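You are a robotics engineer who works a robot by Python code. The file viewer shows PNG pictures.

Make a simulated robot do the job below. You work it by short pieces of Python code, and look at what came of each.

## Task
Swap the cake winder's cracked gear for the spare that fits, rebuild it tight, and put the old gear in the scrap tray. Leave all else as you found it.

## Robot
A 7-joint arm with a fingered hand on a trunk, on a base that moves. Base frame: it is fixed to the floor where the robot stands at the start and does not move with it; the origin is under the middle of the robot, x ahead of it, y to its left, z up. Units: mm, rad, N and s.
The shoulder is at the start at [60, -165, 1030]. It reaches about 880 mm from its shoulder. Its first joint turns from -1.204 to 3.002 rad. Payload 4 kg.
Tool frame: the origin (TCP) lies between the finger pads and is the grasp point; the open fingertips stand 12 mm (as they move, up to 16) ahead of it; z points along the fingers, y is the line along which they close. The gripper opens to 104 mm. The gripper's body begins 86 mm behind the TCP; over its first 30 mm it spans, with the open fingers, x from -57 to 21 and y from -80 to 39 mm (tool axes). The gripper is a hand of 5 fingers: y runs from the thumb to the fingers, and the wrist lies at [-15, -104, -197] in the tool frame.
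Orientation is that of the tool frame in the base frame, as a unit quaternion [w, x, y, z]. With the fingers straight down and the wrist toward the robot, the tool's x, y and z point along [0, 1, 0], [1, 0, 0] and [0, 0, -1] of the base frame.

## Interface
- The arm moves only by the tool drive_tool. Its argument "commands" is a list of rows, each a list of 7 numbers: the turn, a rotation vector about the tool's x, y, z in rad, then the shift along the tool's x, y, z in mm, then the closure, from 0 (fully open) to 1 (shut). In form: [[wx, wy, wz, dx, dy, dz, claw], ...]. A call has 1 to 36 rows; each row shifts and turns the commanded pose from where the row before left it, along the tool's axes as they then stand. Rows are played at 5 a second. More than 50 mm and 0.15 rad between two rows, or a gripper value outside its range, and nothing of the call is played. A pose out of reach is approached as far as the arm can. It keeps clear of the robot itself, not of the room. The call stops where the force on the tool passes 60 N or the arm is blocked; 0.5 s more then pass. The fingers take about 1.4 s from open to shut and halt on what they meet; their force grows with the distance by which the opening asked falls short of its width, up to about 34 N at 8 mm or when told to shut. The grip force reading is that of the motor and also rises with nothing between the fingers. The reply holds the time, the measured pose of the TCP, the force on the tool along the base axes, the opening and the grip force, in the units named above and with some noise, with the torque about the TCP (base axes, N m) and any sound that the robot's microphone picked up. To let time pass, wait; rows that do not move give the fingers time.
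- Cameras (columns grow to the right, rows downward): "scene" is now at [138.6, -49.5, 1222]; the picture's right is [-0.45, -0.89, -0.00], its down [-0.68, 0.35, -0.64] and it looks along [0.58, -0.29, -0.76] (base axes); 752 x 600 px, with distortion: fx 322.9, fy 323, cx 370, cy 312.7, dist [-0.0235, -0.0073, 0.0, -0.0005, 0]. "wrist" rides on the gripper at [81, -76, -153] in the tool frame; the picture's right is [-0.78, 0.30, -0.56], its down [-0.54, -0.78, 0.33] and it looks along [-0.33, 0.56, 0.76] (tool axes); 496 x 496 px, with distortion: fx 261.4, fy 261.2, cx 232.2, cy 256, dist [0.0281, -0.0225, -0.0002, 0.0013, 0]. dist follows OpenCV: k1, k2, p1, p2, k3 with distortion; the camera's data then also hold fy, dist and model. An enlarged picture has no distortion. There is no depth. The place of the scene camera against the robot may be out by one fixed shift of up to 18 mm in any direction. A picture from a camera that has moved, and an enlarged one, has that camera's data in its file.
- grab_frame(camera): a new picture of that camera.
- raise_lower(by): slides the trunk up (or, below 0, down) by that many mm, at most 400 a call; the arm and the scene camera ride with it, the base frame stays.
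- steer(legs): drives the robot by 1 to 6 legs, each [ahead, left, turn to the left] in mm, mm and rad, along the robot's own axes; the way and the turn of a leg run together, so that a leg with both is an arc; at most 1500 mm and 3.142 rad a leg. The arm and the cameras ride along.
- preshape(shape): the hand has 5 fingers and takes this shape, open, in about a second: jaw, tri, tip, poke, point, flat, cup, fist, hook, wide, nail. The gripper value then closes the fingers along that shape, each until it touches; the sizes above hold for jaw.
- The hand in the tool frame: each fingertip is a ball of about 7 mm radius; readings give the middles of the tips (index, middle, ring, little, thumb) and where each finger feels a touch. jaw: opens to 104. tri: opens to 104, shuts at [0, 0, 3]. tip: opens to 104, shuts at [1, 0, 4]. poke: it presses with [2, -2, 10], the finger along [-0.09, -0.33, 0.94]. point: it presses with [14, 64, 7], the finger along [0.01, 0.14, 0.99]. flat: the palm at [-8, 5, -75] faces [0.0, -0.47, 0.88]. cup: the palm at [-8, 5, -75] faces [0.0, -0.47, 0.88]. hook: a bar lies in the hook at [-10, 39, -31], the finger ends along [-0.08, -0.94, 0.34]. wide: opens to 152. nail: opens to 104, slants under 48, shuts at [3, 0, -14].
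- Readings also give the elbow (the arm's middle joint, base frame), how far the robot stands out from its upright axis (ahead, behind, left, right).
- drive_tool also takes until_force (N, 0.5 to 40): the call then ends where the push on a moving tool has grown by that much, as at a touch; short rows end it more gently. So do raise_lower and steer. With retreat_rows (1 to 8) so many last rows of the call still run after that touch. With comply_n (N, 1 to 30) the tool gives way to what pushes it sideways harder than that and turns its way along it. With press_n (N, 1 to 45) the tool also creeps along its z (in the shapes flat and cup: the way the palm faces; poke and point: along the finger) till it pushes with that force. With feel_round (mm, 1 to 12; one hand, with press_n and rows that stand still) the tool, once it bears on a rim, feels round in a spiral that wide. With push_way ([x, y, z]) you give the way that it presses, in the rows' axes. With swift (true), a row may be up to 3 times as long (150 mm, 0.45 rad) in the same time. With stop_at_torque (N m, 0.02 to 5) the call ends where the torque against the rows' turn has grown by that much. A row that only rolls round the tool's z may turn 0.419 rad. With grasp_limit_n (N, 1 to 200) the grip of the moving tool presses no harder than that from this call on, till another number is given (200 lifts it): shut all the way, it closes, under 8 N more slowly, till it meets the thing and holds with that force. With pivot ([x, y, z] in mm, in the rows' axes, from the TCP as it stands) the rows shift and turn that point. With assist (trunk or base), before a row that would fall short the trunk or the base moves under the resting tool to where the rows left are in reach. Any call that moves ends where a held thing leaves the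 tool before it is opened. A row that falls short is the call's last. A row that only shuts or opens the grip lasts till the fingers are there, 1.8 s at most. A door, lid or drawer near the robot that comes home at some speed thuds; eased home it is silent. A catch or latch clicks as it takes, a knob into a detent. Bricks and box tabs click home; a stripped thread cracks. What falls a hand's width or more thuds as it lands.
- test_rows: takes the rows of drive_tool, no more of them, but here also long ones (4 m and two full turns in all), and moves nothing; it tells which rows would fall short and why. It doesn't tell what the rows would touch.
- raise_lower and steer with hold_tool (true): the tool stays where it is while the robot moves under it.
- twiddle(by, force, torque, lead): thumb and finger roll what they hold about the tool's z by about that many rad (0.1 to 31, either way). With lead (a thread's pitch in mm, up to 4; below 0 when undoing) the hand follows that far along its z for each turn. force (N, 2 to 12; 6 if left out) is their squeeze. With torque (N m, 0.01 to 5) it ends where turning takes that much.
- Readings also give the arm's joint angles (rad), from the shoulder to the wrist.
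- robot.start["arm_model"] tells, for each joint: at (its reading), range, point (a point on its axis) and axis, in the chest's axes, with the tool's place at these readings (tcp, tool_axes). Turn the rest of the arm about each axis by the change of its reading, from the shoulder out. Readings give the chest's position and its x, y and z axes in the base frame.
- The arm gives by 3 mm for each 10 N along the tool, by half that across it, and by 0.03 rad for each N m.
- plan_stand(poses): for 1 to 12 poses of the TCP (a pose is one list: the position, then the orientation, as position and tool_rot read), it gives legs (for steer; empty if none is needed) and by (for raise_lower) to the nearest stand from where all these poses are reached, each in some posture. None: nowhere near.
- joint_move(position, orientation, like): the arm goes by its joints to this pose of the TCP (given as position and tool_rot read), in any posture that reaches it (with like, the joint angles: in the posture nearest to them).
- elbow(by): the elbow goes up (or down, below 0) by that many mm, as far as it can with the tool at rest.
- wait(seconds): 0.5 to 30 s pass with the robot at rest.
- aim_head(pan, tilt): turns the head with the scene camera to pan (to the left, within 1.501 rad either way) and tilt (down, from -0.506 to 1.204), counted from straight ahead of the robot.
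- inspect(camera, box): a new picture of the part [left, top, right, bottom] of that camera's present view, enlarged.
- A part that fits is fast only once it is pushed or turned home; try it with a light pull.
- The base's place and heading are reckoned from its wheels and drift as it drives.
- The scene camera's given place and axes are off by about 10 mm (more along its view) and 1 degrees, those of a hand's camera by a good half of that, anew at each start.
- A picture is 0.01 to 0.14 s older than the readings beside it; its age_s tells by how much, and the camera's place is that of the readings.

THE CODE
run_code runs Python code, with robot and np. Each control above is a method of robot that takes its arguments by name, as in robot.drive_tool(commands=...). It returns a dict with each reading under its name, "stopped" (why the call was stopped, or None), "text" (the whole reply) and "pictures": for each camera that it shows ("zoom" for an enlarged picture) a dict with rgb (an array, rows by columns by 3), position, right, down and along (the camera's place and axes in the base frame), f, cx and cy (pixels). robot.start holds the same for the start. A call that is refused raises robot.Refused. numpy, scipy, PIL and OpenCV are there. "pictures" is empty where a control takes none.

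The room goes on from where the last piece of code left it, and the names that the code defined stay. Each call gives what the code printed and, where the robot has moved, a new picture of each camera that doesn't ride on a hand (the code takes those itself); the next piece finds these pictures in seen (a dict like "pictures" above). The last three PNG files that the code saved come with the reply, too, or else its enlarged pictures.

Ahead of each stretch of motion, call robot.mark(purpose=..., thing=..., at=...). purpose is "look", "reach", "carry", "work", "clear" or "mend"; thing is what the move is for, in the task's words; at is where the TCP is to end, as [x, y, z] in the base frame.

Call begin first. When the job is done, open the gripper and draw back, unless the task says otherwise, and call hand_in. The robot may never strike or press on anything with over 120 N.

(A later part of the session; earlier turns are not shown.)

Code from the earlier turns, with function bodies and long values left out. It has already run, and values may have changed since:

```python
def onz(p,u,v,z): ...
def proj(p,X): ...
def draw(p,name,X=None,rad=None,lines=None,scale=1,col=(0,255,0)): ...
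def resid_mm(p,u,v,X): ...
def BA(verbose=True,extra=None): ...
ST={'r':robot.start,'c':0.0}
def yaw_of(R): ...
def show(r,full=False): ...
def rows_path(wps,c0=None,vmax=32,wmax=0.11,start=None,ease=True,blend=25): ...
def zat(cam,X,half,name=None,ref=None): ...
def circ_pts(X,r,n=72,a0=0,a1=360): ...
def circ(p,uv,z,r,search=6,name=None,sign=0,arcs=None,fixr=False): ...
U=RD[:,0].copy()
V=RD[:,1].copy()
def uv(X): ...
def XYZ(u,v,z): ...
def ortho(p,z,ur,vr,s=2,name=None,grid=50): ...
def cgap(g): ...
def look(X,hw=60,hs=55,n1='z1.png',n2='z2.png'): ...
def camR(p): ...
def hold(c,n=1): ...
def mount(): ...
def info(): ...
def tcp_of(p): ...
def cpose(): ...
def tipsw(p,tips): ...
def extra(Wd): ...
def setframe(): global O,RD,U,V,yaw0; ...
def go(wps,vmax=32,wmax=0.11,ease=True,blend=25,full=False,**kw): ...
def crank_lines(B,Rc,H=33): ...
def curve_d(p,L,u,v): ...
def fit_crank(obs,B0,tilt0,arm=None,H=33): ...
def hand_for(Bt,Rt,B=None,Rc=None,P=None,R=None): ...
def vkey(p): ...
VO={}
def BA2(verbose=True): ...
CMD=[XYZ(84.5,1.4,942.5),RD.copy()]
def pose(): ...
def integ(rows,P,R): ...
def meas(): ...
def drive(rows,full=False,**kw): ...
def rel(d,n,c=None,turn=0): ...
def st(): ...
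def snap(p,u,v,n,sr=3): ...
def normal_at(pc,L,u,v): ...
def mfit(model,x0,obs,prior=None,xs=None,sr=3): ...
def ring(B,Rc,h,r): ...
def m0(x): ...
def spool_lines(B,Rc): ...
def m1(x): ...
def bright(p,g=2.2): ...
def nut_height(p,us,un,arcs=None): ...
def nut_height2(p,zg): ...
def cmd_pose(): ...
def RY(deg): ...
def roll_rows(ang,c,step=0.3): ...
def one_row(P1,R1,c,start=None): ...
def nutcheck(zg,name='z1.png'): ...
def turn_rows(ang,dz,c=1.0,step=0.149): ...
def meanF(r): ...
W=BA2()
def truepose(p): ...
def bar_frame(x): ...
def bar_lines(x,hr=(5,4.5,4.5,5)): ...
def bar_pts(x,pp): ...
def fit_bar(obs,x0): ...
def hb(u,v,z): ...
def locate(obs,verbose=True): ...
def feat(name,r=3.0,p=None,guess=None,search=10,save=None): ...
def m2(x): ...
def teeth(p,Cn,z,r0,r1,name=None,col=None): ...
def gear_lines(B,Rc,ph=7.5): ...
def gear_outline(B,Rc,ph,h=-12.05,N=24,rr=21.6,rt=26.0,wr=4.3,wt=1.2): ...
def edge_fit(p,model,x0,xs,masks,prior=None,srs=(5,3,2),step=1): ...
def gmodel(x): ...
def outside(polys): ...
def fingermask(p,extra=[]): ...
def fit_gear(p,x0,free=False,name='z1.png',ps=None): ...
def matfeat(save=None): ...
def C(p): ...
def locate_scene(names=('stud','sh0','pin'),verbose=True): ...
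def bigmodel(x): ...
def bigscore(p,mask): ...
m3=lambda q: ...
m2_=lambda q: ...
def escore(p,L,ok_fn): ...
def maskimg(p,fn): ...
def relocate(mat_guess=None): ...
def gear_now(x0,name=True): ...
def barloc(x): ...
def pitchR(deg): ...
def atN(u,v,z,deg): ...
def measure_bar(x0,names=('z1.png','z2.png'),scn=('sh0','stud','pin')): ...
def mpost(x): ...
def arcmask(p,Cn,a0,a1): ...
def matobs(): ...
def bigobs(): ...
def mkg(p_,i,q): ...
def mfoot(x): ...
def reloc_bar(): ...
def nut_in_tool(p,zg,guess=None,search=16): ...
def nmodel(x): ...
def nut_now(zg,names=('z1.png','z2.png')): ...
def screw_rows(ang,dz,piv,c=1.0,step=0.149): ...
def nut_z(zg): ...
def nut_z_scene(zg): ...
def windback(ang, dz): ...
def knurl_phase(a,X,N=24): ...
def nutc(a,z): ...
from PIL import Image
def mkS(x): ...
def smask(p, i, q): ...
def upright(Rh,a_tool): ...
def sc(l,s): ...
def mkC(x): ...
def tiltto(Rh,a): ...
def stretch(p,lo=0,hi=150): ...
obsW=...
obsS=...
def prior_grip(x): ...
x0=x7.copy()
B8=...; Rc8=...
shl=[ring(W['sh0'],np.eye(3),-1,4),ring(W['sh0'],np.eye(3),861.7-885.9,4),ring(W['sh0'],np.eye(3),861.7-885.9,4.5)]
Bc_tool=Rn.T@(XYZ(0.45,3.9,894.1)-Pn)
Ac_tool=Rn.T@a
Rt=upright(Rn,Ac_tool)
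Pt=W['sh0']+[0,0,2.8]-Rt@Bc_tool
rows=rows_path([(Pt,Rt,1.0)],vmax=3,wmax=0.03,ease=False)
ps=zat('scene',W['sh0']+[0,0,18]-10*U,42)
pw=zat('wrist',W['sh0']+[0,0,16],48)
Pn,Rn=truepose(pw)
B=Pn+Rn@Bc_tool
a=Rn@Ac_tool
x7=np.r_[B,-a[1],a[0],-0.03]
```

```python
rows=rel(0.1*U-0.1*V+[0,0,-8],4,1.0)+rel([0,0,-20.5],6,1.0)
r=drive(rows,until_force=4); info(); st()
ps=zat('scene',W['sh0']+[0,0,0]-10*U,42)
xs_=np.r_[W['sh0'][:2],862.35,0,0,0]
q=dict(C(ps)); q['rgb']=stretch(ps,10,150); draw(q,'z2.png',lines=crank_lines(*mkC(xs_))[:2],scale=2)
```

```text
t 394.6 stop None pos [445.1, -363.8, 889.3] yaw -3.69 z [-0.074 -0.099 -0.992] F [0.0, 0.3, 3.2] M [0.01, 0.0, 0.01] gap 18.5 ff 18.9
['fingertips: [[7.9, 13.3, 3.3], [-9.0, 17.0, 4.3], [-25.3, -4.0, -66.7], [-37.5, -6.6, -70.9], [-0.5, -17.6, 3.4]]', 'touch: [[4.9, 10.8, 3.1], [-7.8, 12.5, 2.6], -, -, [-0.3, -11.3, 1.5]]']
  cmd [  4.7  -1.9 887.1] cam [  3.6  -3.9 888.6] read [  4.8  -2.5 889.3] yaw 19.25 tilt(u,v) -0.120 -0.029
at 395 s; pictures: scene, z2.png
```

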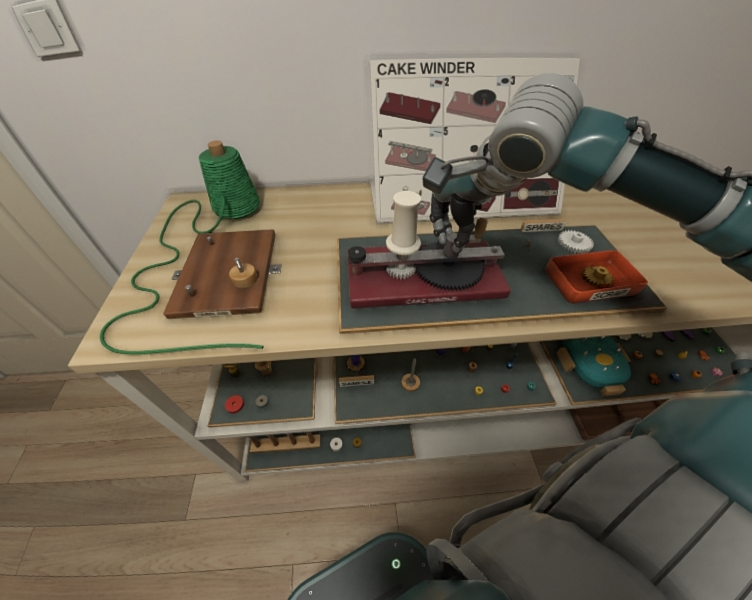

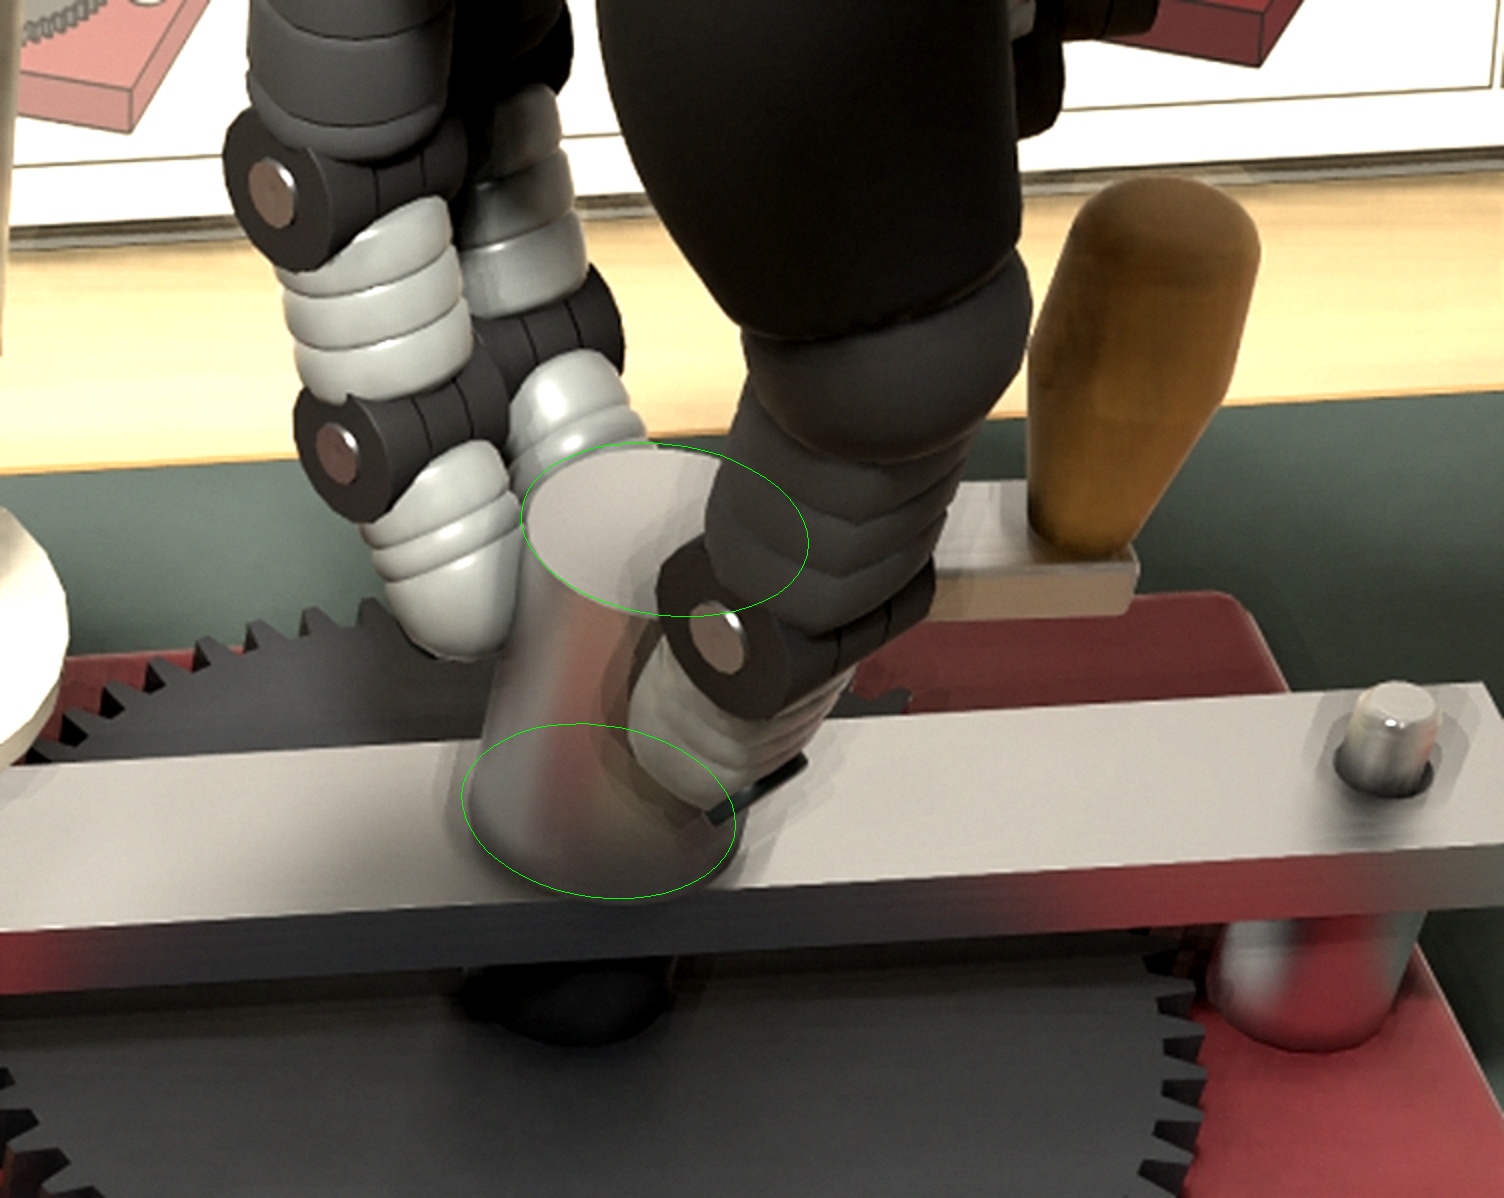

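```python
robot.mark(purpose='work',thing='crank',at=[float(a) for a in XYZ(4.5,-2,888)])
r=drive(rel([0,0,-9],4,1.0)+hold(1.0,2),until_force=18,grasp_limit_n=30); info(); st()
ps=zat('scene',W['sh0']+[0,0,0]-10*U,42)
q=dict(C(ps)); q['rgb']=stretch(ps,10,150); draw(q,'z1.png',lines=crank_lines(*mkC(xs_))[:2],scale=1.5)
zz=ST['r']['position'][2]
r=drive(rel([0,0,888.0-CMD[0][2]],2,1.0)+rel([0,0,3.5],2,1.0)+hold(1.0,2)); info(); st()
ps=zat('scene',W['sh0']+[0,0,0]-10*U,42)
q=dict(C(ps)); q['rgb']=stretch(ps,10,150); draw(q,'z2.png',lines=crank_lines(*mkC(xs_))[:2],scale=1.5)
```

```text
t 396.3 stop None pos [448.6, -359.7, 884.7] yaw -3.52 z [-0.071 -0.097 -0.993] F [6.2, 11.5, 8.5] M [0.1, 0.1, 0.02] gap 7.8 ff 30.2
['mean force: [5.65, 10.64, 7.6]', 'fingertips: [[6.9, 2.0, 0.5], [-8.9, 13.8, 3.0], [-25.3, -4.0, -66.7], [-37.5, -6.6, -70.9], [6.4, -7.5, 1.6]]', 'touch: [[2.1, 1.2, 3.2], [-7.9, 10.5, 3.3], -, -, [1.9, -9.4, 9.3]]']
  cmd [  4.7  -1.9 878.1] cam [  9.2  -1.7 883.9] read [  9.9  -0.9 884.7] yaw 19.43 tilt(u,v) -0.116 -0.025
t 398.0 stop None pos [448.9, -360.8, 892.7] yaw -3.52 z [-0.072 -0.095 -0.993] F [9.1, 7.0, -0.3] M [0.08, -0.01, 0.11] gap 2.7 ff 29.5
['mean force: [6.18, 11.15, -1.69]', 'fingertips: [[9.1, 6.2, 2.5], [-10.5, 12.1, 5.0], [-25.3, -4.0, -66.7], [-37.5, -6.6, -70.9], [8.3, 1.3, -1.4]]', 'touch: [-, [-9.0, 8.7, 4.8], -, -, -]']
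  cmd [  4.7  -1.9 891.5] cam [  6.9  -1.1 892. ] read [  9.   -0.2 892.7] yaw 19.46 tilt(u,v) -0.118 -0.027
at 398 s; pictures: scene, z1.png, z2.png
```

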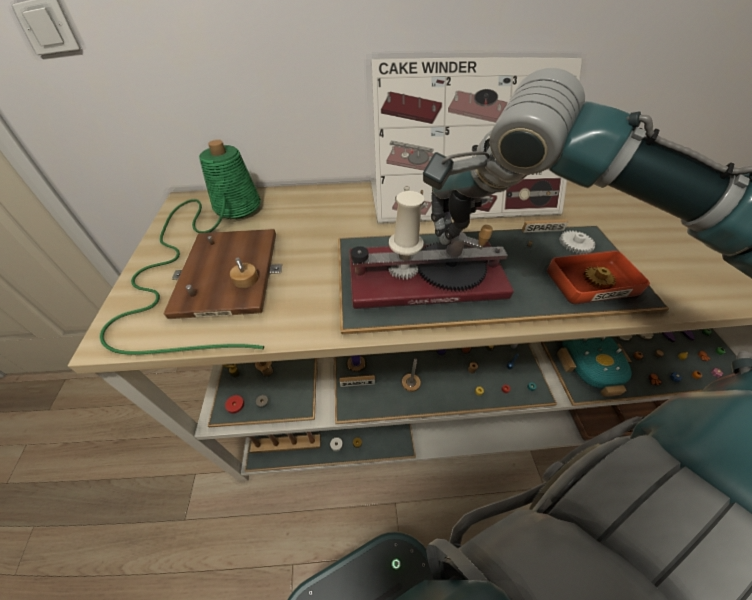

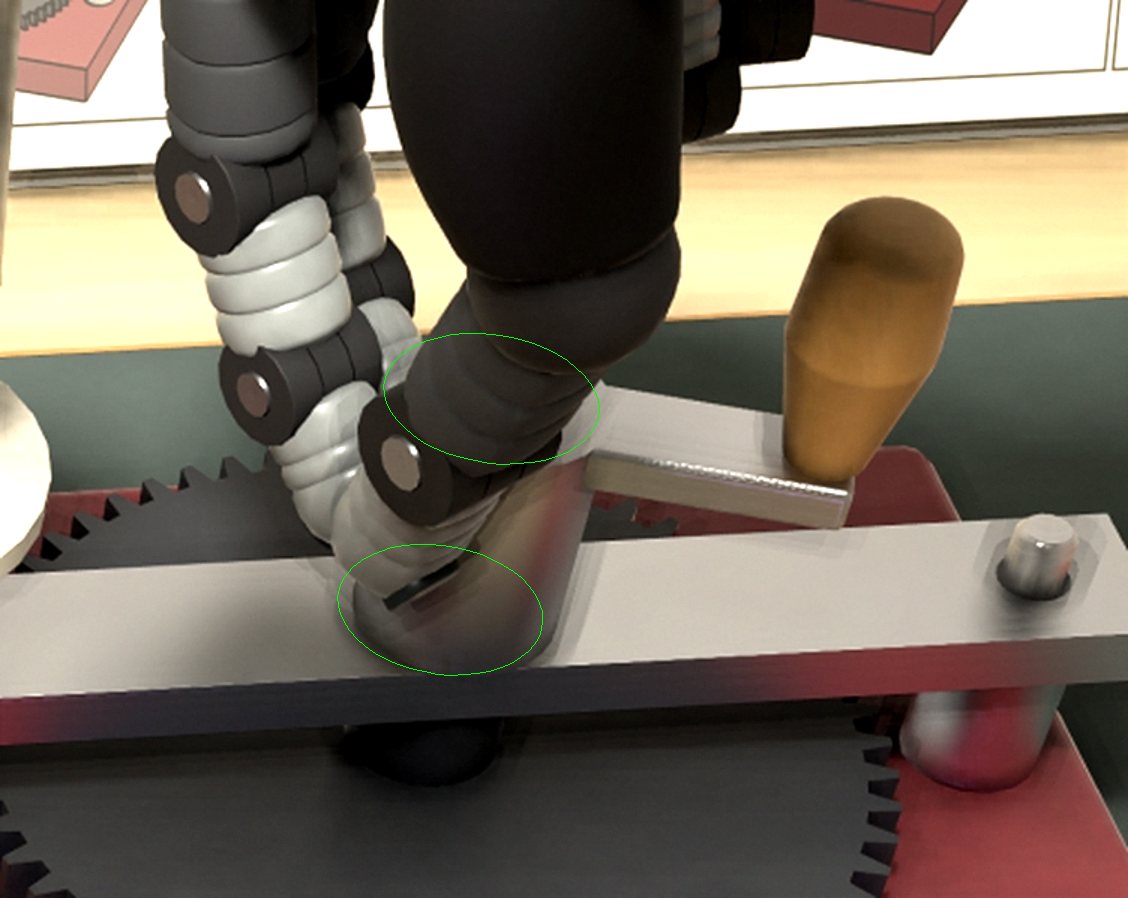

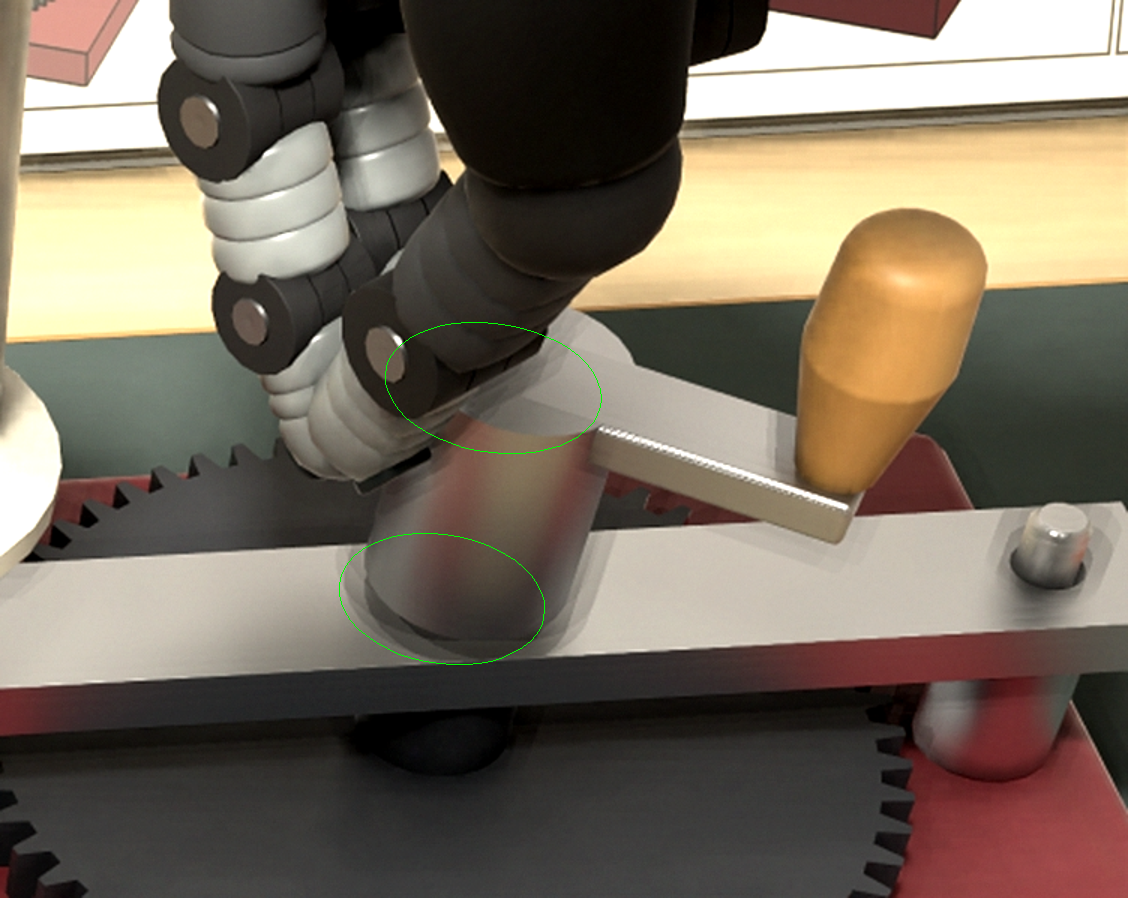

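```python
robot.mark(purpose='mend',thing='crank',at=[float(a) for a in XYZ(10,-2,891)])
rows=rel(6*U,2,cgap(14))+hold(cgap(30),1)+hold(cgap(48),1)
r=drive(rows,grasp_limit_n=12); info(); st()
locate_scene(('stud','pin'))
ps=zat('scene',W['sh0']+[0,0,0]-10*U,42)
q=dict(C(ps)); q['rgb']=stretch(ps,10,150); draw(q,'z2.png',lines=crank_lines(*mkC(xs_))[:2],scale=1.5)
Image.fromarray(robot.grab_frame(camera='wrist')['pictures']['wrist']['rgb']).resize((992,992),Image.LANCZOS).save('z1.png')
```

```text
t 400.0 stop None pos [446.5, -360.0, 892.1] yaw -3.86 z [-0.075 -0.101 -0.992] F [0.3, -0.3, 0.4] M [-0.04, -0.02, 0.02] gap 46.8 ff 0.1
['mean force: [-0.37, 0.07, -0.16]', 'fingertips: [[9.0, 31.2, 4.1], [-9.1, 31.7, 3.7], [-25.5, -7.5, -55.1], [-36.6, -7.5, -62.0], [-0.1, -32.6, 2.7]]']
  cmd [ 10.7  -1.9 891.5] cam [ 10.2  -2.3 892.6] read [  8.8  -2.7 892.1] yaw 19.15 tilt(u,v) -0.123 -0.030
circle [ 507.5 -223.6  877.8] r 2.97 uv 382.0 297.5 inl 120 / 120
circle [ 415.3 -440.7  869.9] r 3.24 uv 380.9 299.8 inl 58 / 77
  scene shift [ 0.7  1.5 -0. ] [-0.14  0.1  -0.02 -0.09]
at 400 s; pictures: scene, z2.png, z1.png
```

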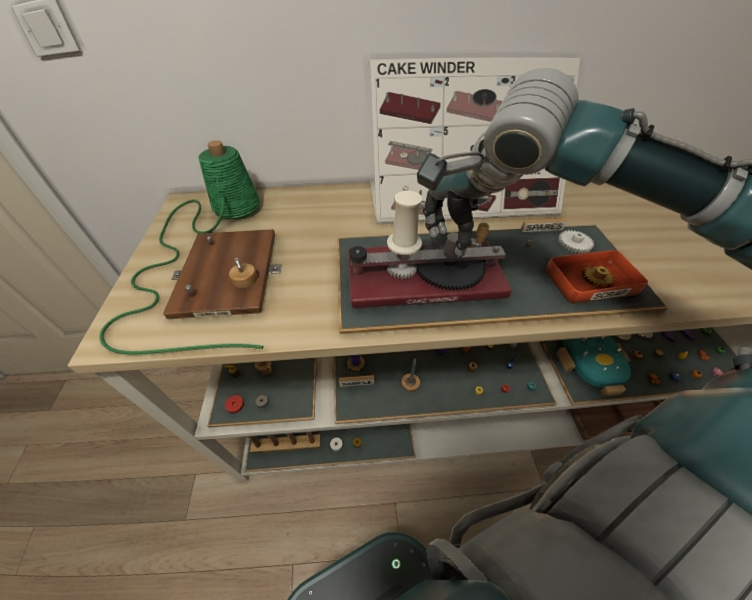

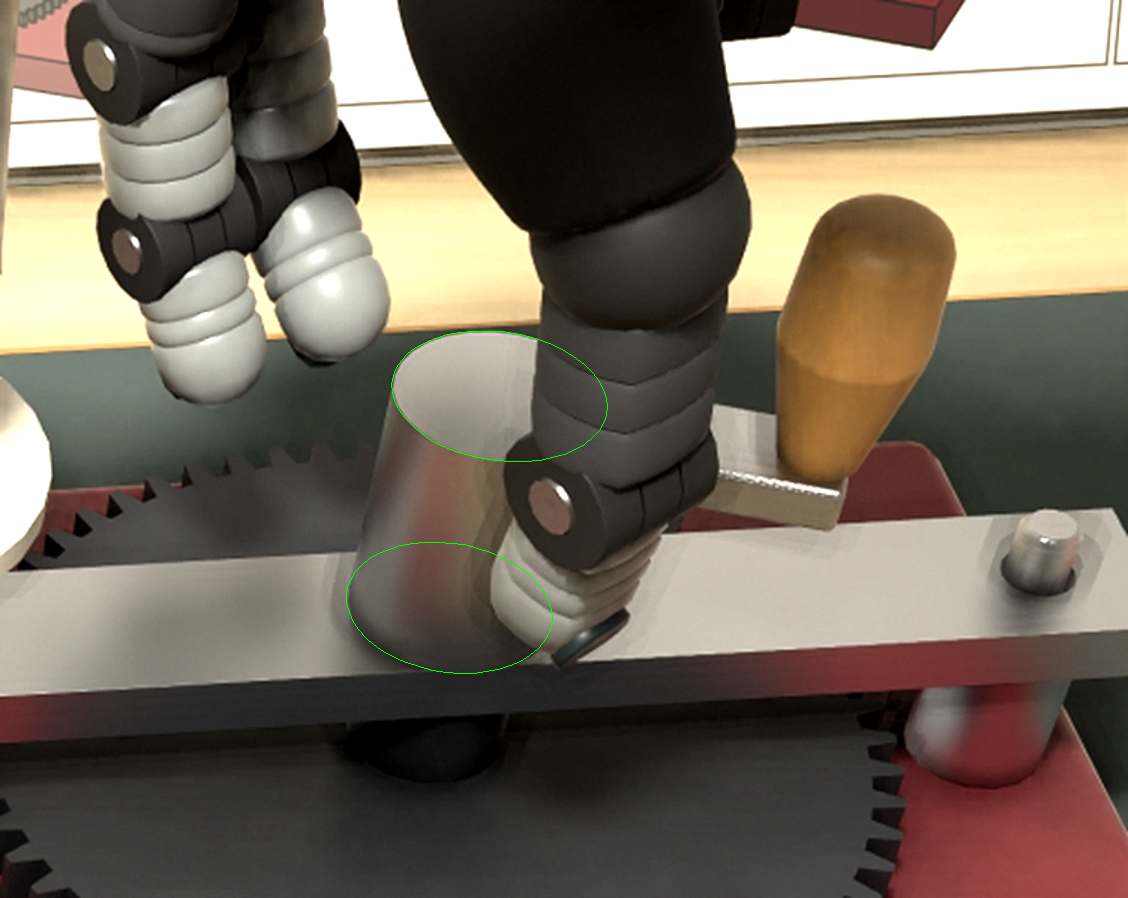

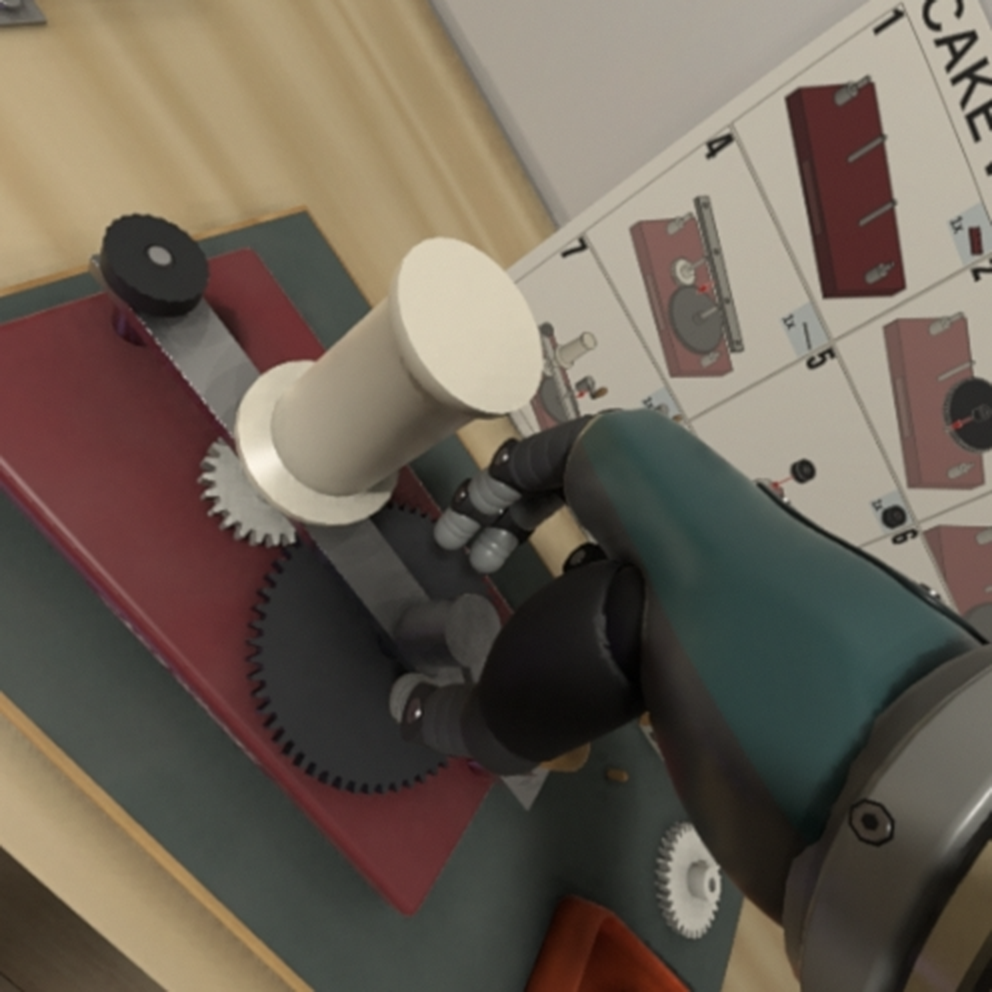

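```python
locate([matobs(),feat('stud')])
pw=zat('wrist',W['sh0']+[0,0,0],60); Pn,Rn=truepose(pw)
xs2=xs_.copy(); xs2[5]=np.radians(-17)
q=dict(C(pw)); q['rgb']=stretch(pw,15,125); draw(q,'z1.png',lines=crank_lines(*mkC(xs2)),scale=2)
q=dict(C(ps)); q['rgb']=stretch(ps,10,150); draw(q,'z2.png',lines=crank_lines(*mkC(xs2)),scale=1.5)
print(Rn.T@(W['cranktop']-Pn))
Xt=W['spooltop']; pz=zat('wrist',Xt,75)
oo=circ(pz,proj(C(pz),Xt)[0],970.3,19.93,search=14,name='z3.png'); print(uv(onz(C(pz),oo[1],oo[2],970.3)))
```

```text
edge fit n 26 inl 26 med 0.22
circle [ 507.6 -223.1  877.8] r 2.99 uv 260.5 258.7 inl 120 / 120
  shift [-0.2  0.6  0.6] res [ 0.19  0.43 -0.2  -0.44] true TCP [ 10.8  -2.7 893.2] cmd [ 10.7  -1.9 891.5]
[-11.22   -1.077  -0.905]
circle [ 478.3 -292.6  970.3] r 20.01 uv 254.0 252.2 inl 118 / 119
[ 83.3   0.3 970.3]
at 400 s; pictures: z1.png, z2.png, z3.png
```

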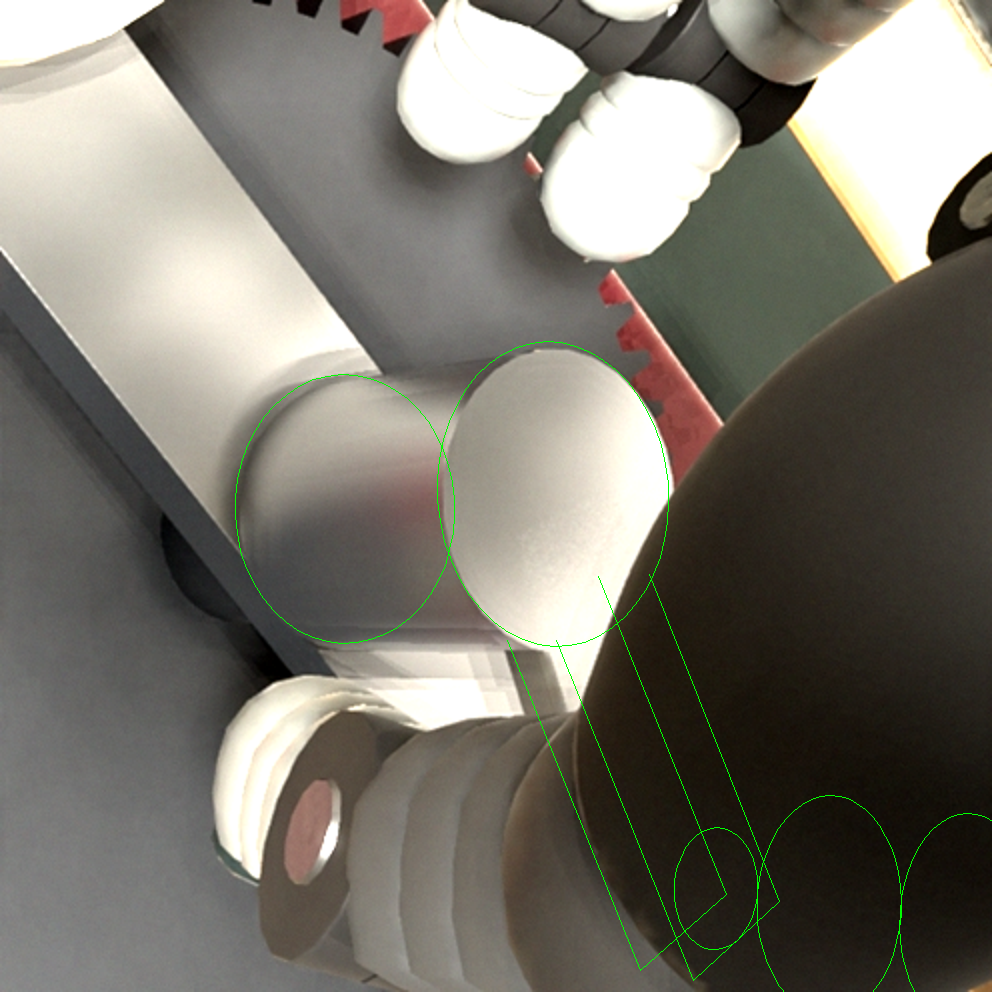

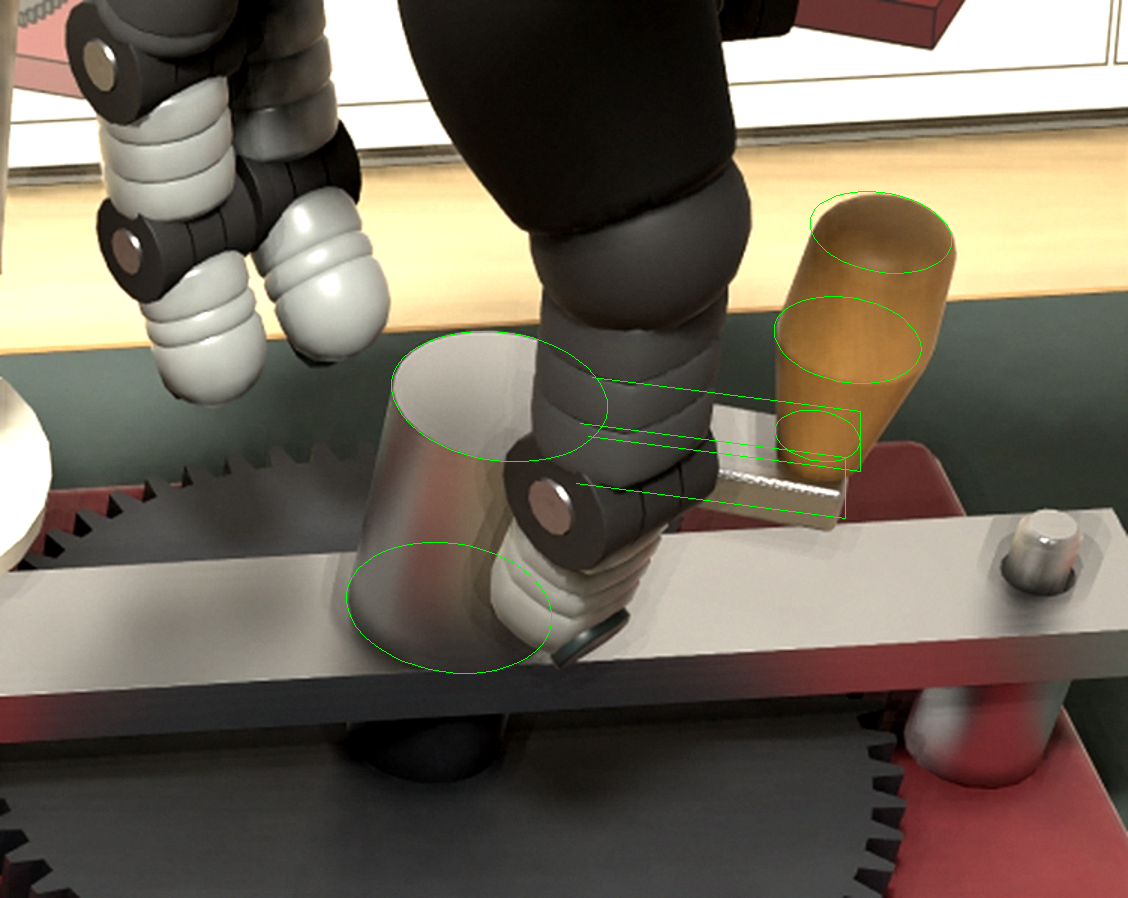

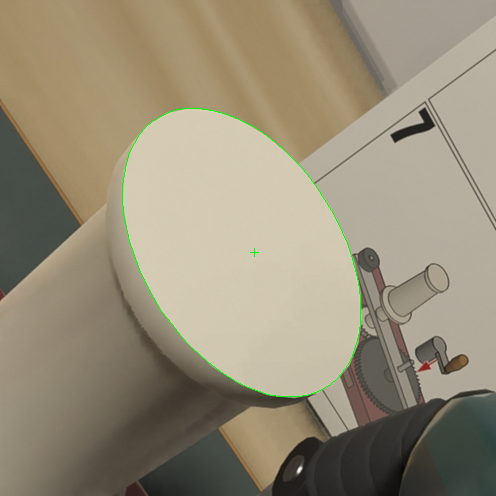

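```python
CMD[0],CMD[1]=Pn.copy(),Rn.copy()
hub=XYZ(-0.7,-0.2,890.3)
robot.mark(purpose='mend',thing='crank',at=[float(a) for a in hub])
Rt=RY(5); Pt=hub-Rt@np.array([-0.2,0.3,0])
go([(Pt,Rt,cgap(42))],vmax=4,wmax=0.08,until_force=4); info(); st()
locate([matobs(),feat('stud')])
pw=zat('wrist',W['sh0']+[0,0,0],60); Pn,Rn=truepose(pw)
xs2=np.r_[hub[:2],862.35,0,0,np.radians(-20)]
q=dict(C(pw)); q['rgb']=stretch(pw,15,145); draw(q,'z1.png',lines=crank_lines(*mkC(xs2)),scale=2)
print(Rn.T@(hub+[0,0,5.1]-Pn))
ps=zat('scene',W['sh0']+[0,0,10]-10*U,42,'z2.png')
```

```text
t 401.6 stop None pos [446.1, -370.5, 889.4] yaw -17.57 z [ 0.002  0.004 -1.   ] F [0.0, -0.7, 0.4] M [0.0, -0.03, -0.02] gap 41.2 ff 0.1
['fingertips: [[9.0, 27.9, 4.6], [-8.5, 28.2, 3.5], [-25.5, -7.5, -55.1], [-36.6, -7.5, -62.0], [-0.1, -28.9, 3.0]]']
  cmd [ -0.5  -0.5 890.3] cam [ -2.6   0.6 889.4] read [ -1.    1.  889.4] yaw 5.28 tilt(u,v) 0.003 0.004
  edge fit n 26 inl 26 med 0.20
circle [ 495.4 -223.9  877.8] r 14.62 uv -32.7 357.0 inl 13 / 14
  shift [ 15.5   3.8 -11.1] res [ 0.12  3.19 -0.36 -3.5 ] true TCP [  6.9  13.4 878.3] cmd [ -0.5  -0.5 890.3]
[ -6.295 -14.146 -17.23 ]
at 402 s; pictures: scene, z1.png, z2.png
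```

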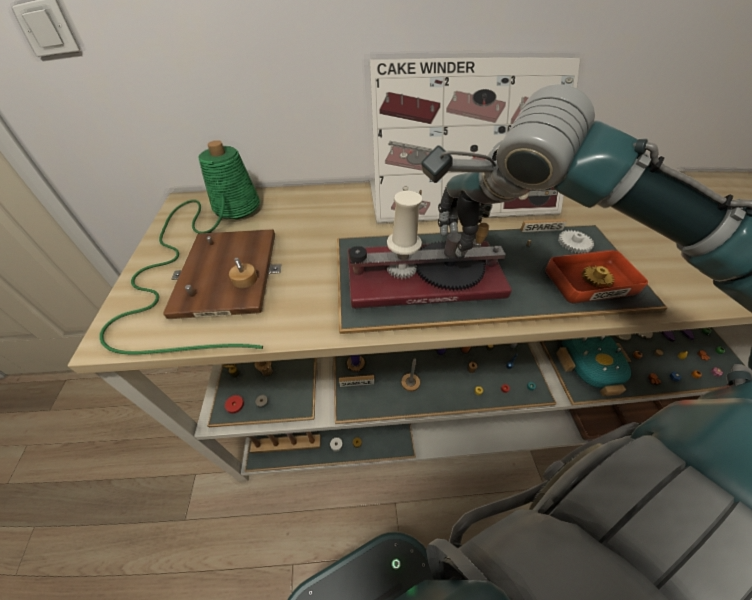

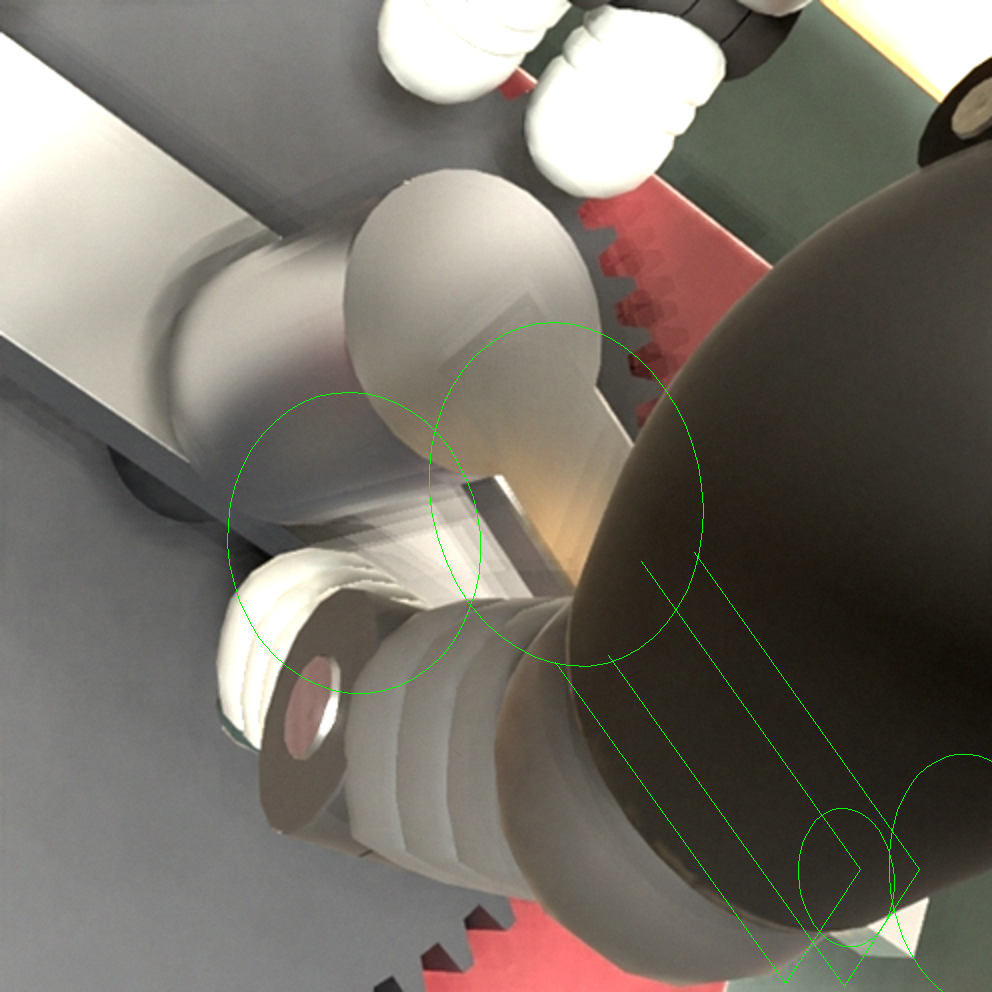

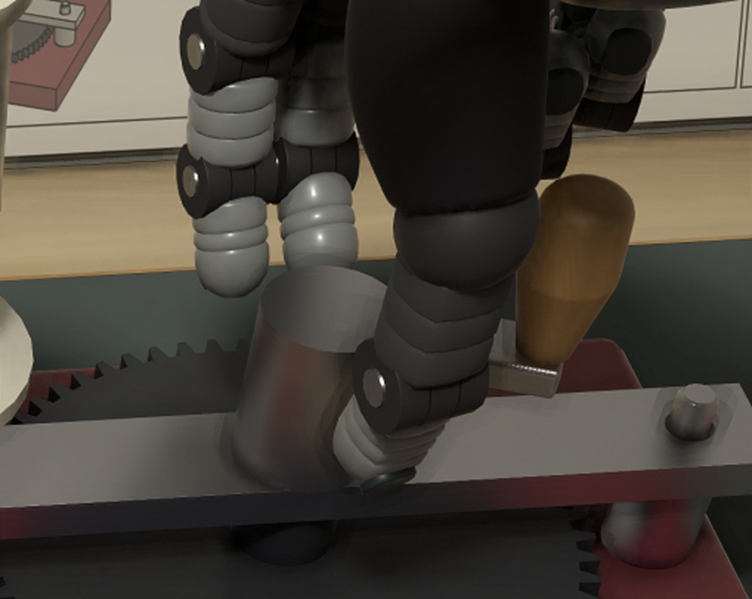

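```python
VO.pop(vkey(pw),None); Pn,Rn=truepose(pw)
obsW=[(pw,1,sc([(344,300),(352,245),(385,196),(430,173),(470,169),(520,186),(570,237),(597,300),(600,350),(352,360),(378,415),(415,452)],2))]
x9=mfit(lambda x:crank_lines(*mkC(x)),xs2,obsW,prior=lambda x:[(x[2]-862.35)*2,x[3]*300,x[4]*300,(x[5]+0.35)*10],xs=[1,1,1,.02,.02,.02],sr=2)
B9,Rc9=mkC(x9); T9=B9+33*Rc9[:,2]; print(uv(T9),Rn.T@(T9-Pn))
q=dict(C(pw)); q['rgb']=stretch(pw,15,145); draw(q,'z1.png',lines=crank_lines(B9,Rc9),scale=2)
```

```text
fit rms 0.16 max 0.3
[ -2.    0.1 895.2] [ 0.665 -0.392 -5.826]
at 402 s; pictures: z1.png
```

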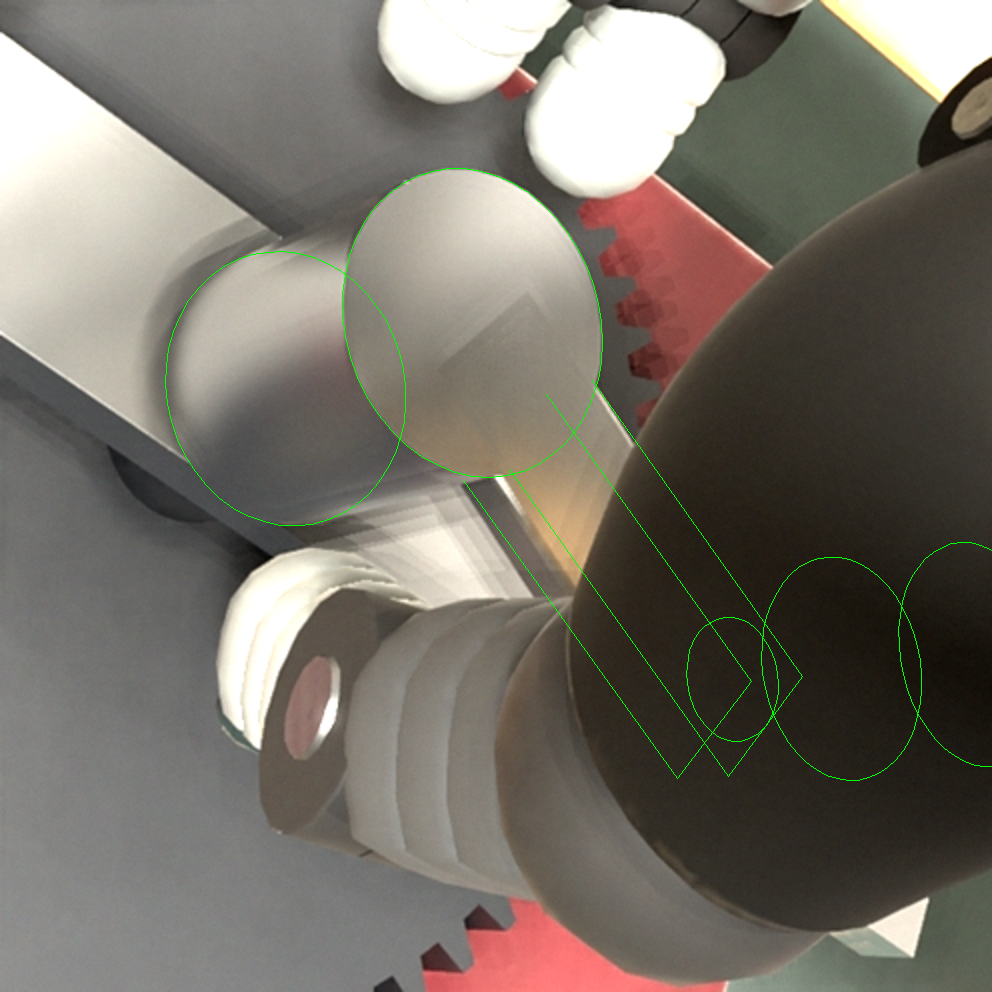

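```python
robot.mark(purpose='work',thing='crank',at=[float(a) for a in CMD[0]])
r=drive([[0,0,0,0.4,-0.3,0,cgap(30)]]+hold(1.0,2),grasp_limit_n=18); info()
Pz=CMD[0].copy()
F=np.array(r['contact_force'])
if np.linalg.norm(F)<6 and r['finger_gap']>17:
    r=drive(rel([0,0,-1.5],4,1.0,turn=-0.35)+rel([0,0,-6.5],3,1.0)+hold(1.0,2),until_force=15); info(); st()
ps=zat('scene',W['sh0']+[0,0,10]-10*U,42,'z2.png')
```

```text
t 403.1 stop None pos [445.6, -369.9, 889.0] yaw -17.57 z [ 0.     0.003 -1.   ] F [0.8, -1.3, -0.5] M [-0.01, -0.03, 0.03] gap 18.3 ff 12.9
['mean force: [0.8, -0.51, 0.55]', 'fingertips: [[9.0, 13.2, 4.1], [-9.1, 13.6, 4.5], [-25.4, -7.2, -55.9], [-35.5, -8.3, -63.1], [0.0, -20.7, 2.5]]', 'touch: [[5.5, 9.7, 4.1], [-7.0, 9.3, 2.8], -, -, [1.0, -14.1, 1.9]]']
t 405.1 stop None pos [446.2, -369.1, 885.7] yaw 2.11 z [ 0.006  0.003 -1.   ] F [-0.7, 1.1, 9.4] M [0.04, 0.03, 0.03] gap 17.3 ff 17.6
['mean force: [-0.56, 1.23, 8.63]', 'fingertips: [[9.1, 12.2, 4.1], [-9.3, 12.6, 2.8], [-25.4, -4.6, -65.2], [-36.4, -5.5, -71.6], [0.5, -18.1, 1.8]]', 'touch: [[5.9, 10.7, 4.3], [-7.2, 9.0, 2.8], -, -, [0.4, -14.1, 2.3]]']
  cmd [ -0.2  -0.9 882.3] cam [ -0.3   0.6 887.7] read [  0.3   0.5 885.7] yaw 25.19 tilt(u,v) 0.005 0.007
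at 405 s; pictures: scene, z2.png
```

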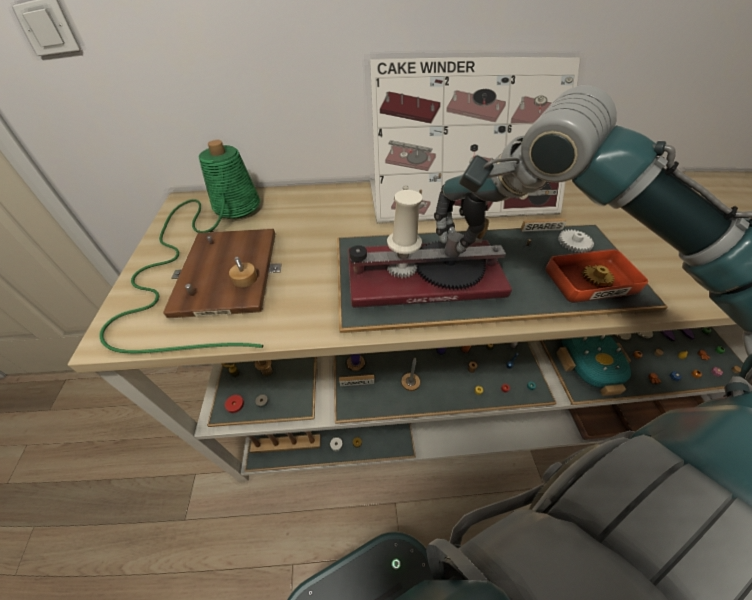

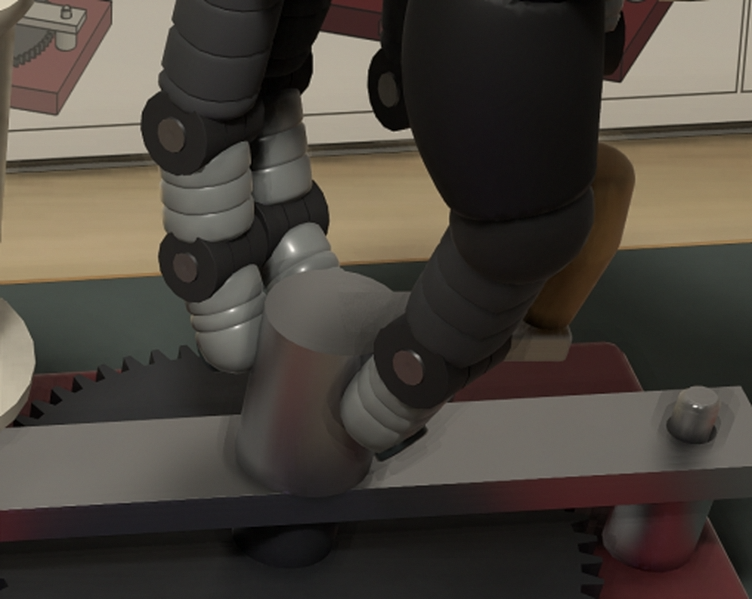

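```python
r=drive(rel([0,0,-5],2,1.0)+hold(1.0,2),until_force=10); info(); P_,R_=st()
zt=(P_[2]+r['position'][2])/2
robot.mark(purpose='clear',thing='crank',at=[float(a) for a in XYZ(-60,-110,1000)])
r=drive(rel([0,0,zt+0.3-CMD[0][2]],2,1.0)+hold(cgap(30),1)+hold(cgap(50),1)); info(); st()
ps=zat('scene',W['sh0']+[0,0,10]-10*U,42,'z2.png')
```

```text
t 406.3 stop None pos [445.3, -368.5, 884.2] yaw 2.43 z [ 0.011  0.    -1.   ] F [-0.5, 1.8, 14.4] M [-0.01, 0.02, 0.01] gap 17.6 ff 18.1
['mean force: [-0.65, 0.53, 14.61]', 'fingertips: [[8.4, 12.6, 4.2], [-9.3, 12.6, 2.8], [-25.4, -4.6, -65.2], [-36.4, -5.5, -71.6], [0.5, -18.1, 1.8]]', 'touch: [[5.7, 8.7, 3.9], [-7.0, 9.0, 4.4], -, -, [0.0, -14.3, 2.7]]']
  cmd [ -0.2  -0.9 877.3] cam [ -0.6   0.2 884. ] read [  0.5  -0.5 884.2] yaw 25.25 tilt(u,v) 0.003 0.012
t 408.6 stop None pos [445.3, -368.6, 883.9] yaw 2.11 z [-0.001  0.001 -1.   ] F [-0.5, -1.0, -0.4] M [0.0, 0.02, 0.03] gap 50.2 ff 0.0
['mean force: [-0.08, 0.35, -0.39]', 'fingertips: [[8.5, 32.1, 3.3], [-9.5, 31.9, 3.0], [-24.7, -6.7, -56.5], [-37.6, -8.9, -62.4], [0.4, -33.2, 2.8]]']
  cmd [ -0.2  -0.9 884.4] cam [ -1.2   0.2 884.1] read [  0.4  -0.5 883.9] yaw 25.14 tilt(u,v) -0.002 0.001
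at 409 s; pictures: scene, z2.png
```

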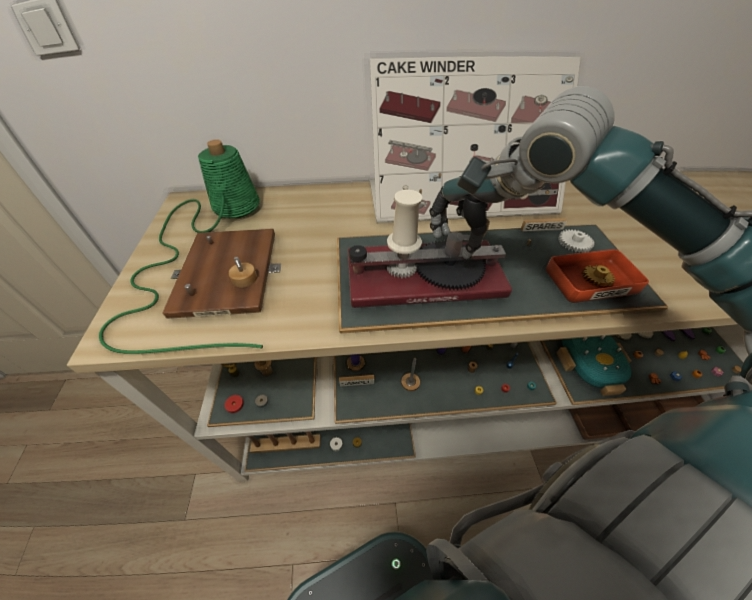

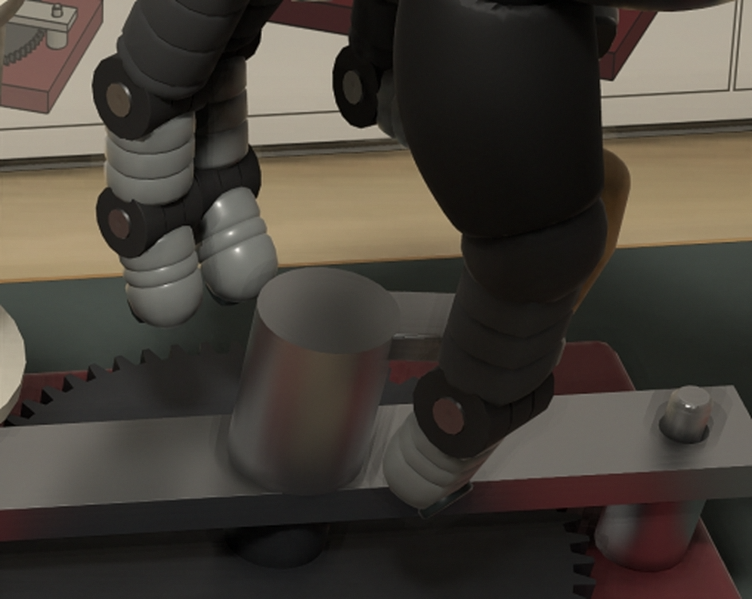

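```python
end=XYZ(-90,-70,1020)
robot.mark(purpose='clear',thing='crank',at=[float(a) for a in end])
go([(XYZ(-1,-1,965),RY(24),cgap(58)),(end,RY(10),0.0)],blend=25); info(); st()
locate_scene(('stud','pin'))
ps=zat('scene',XYZ(42,0,880),100,'z1.png')
Image.fromarray(ps['rgb']).resize((1504,1200),Image.LANCZOS).save('z1.png')
Image.fromarray(robot.grab_frame(camera='wrist')['pictures']['wrist']['rgb']).resize((992,992),Image.LANCZOS).save('z2.png')
zat('scene',XYZ(-240,20,830),75,'z3.png');
```

```text
t 410.9 stop None pos [346.9, -424.1, 1019.5] yaw -12.66 z [ 0.004  0.001 -1.   ] F [0.7, 0.2, -0.3] M [0.02, -0.03, -0.03] gap 102.1 ff 0.0
['fingertips: [[9.2, 58.4, 2.8], [-9.2, 58.7, 4.3], [-25.3, -7.1, -55.4], [-37.6, -8.9, -62.4], [0.2, -59.5, 1.9]]']
  cmd [ -90.  -70. 1020.] cam [ -90.5  -69.7 1019.3] read [ -89.   -69.5 1019.5] yaw 10.29 tilt(u,v) 0.003 0.003
circle [ 507.4 -223.   877.8] r 3.24 uv 385.1 300.1 inl 54 / 68
circle [ 415.1 -440.2  869.9] r 3.10 uv 376.7 302.3 inl 46 / 56
  scene shift [ 0.9  0.9 -0. ] [-0.03  0.12 -0.09 -0.14]
at 411 s; pictures: scene, z1.png, z2.png, z3.png
```

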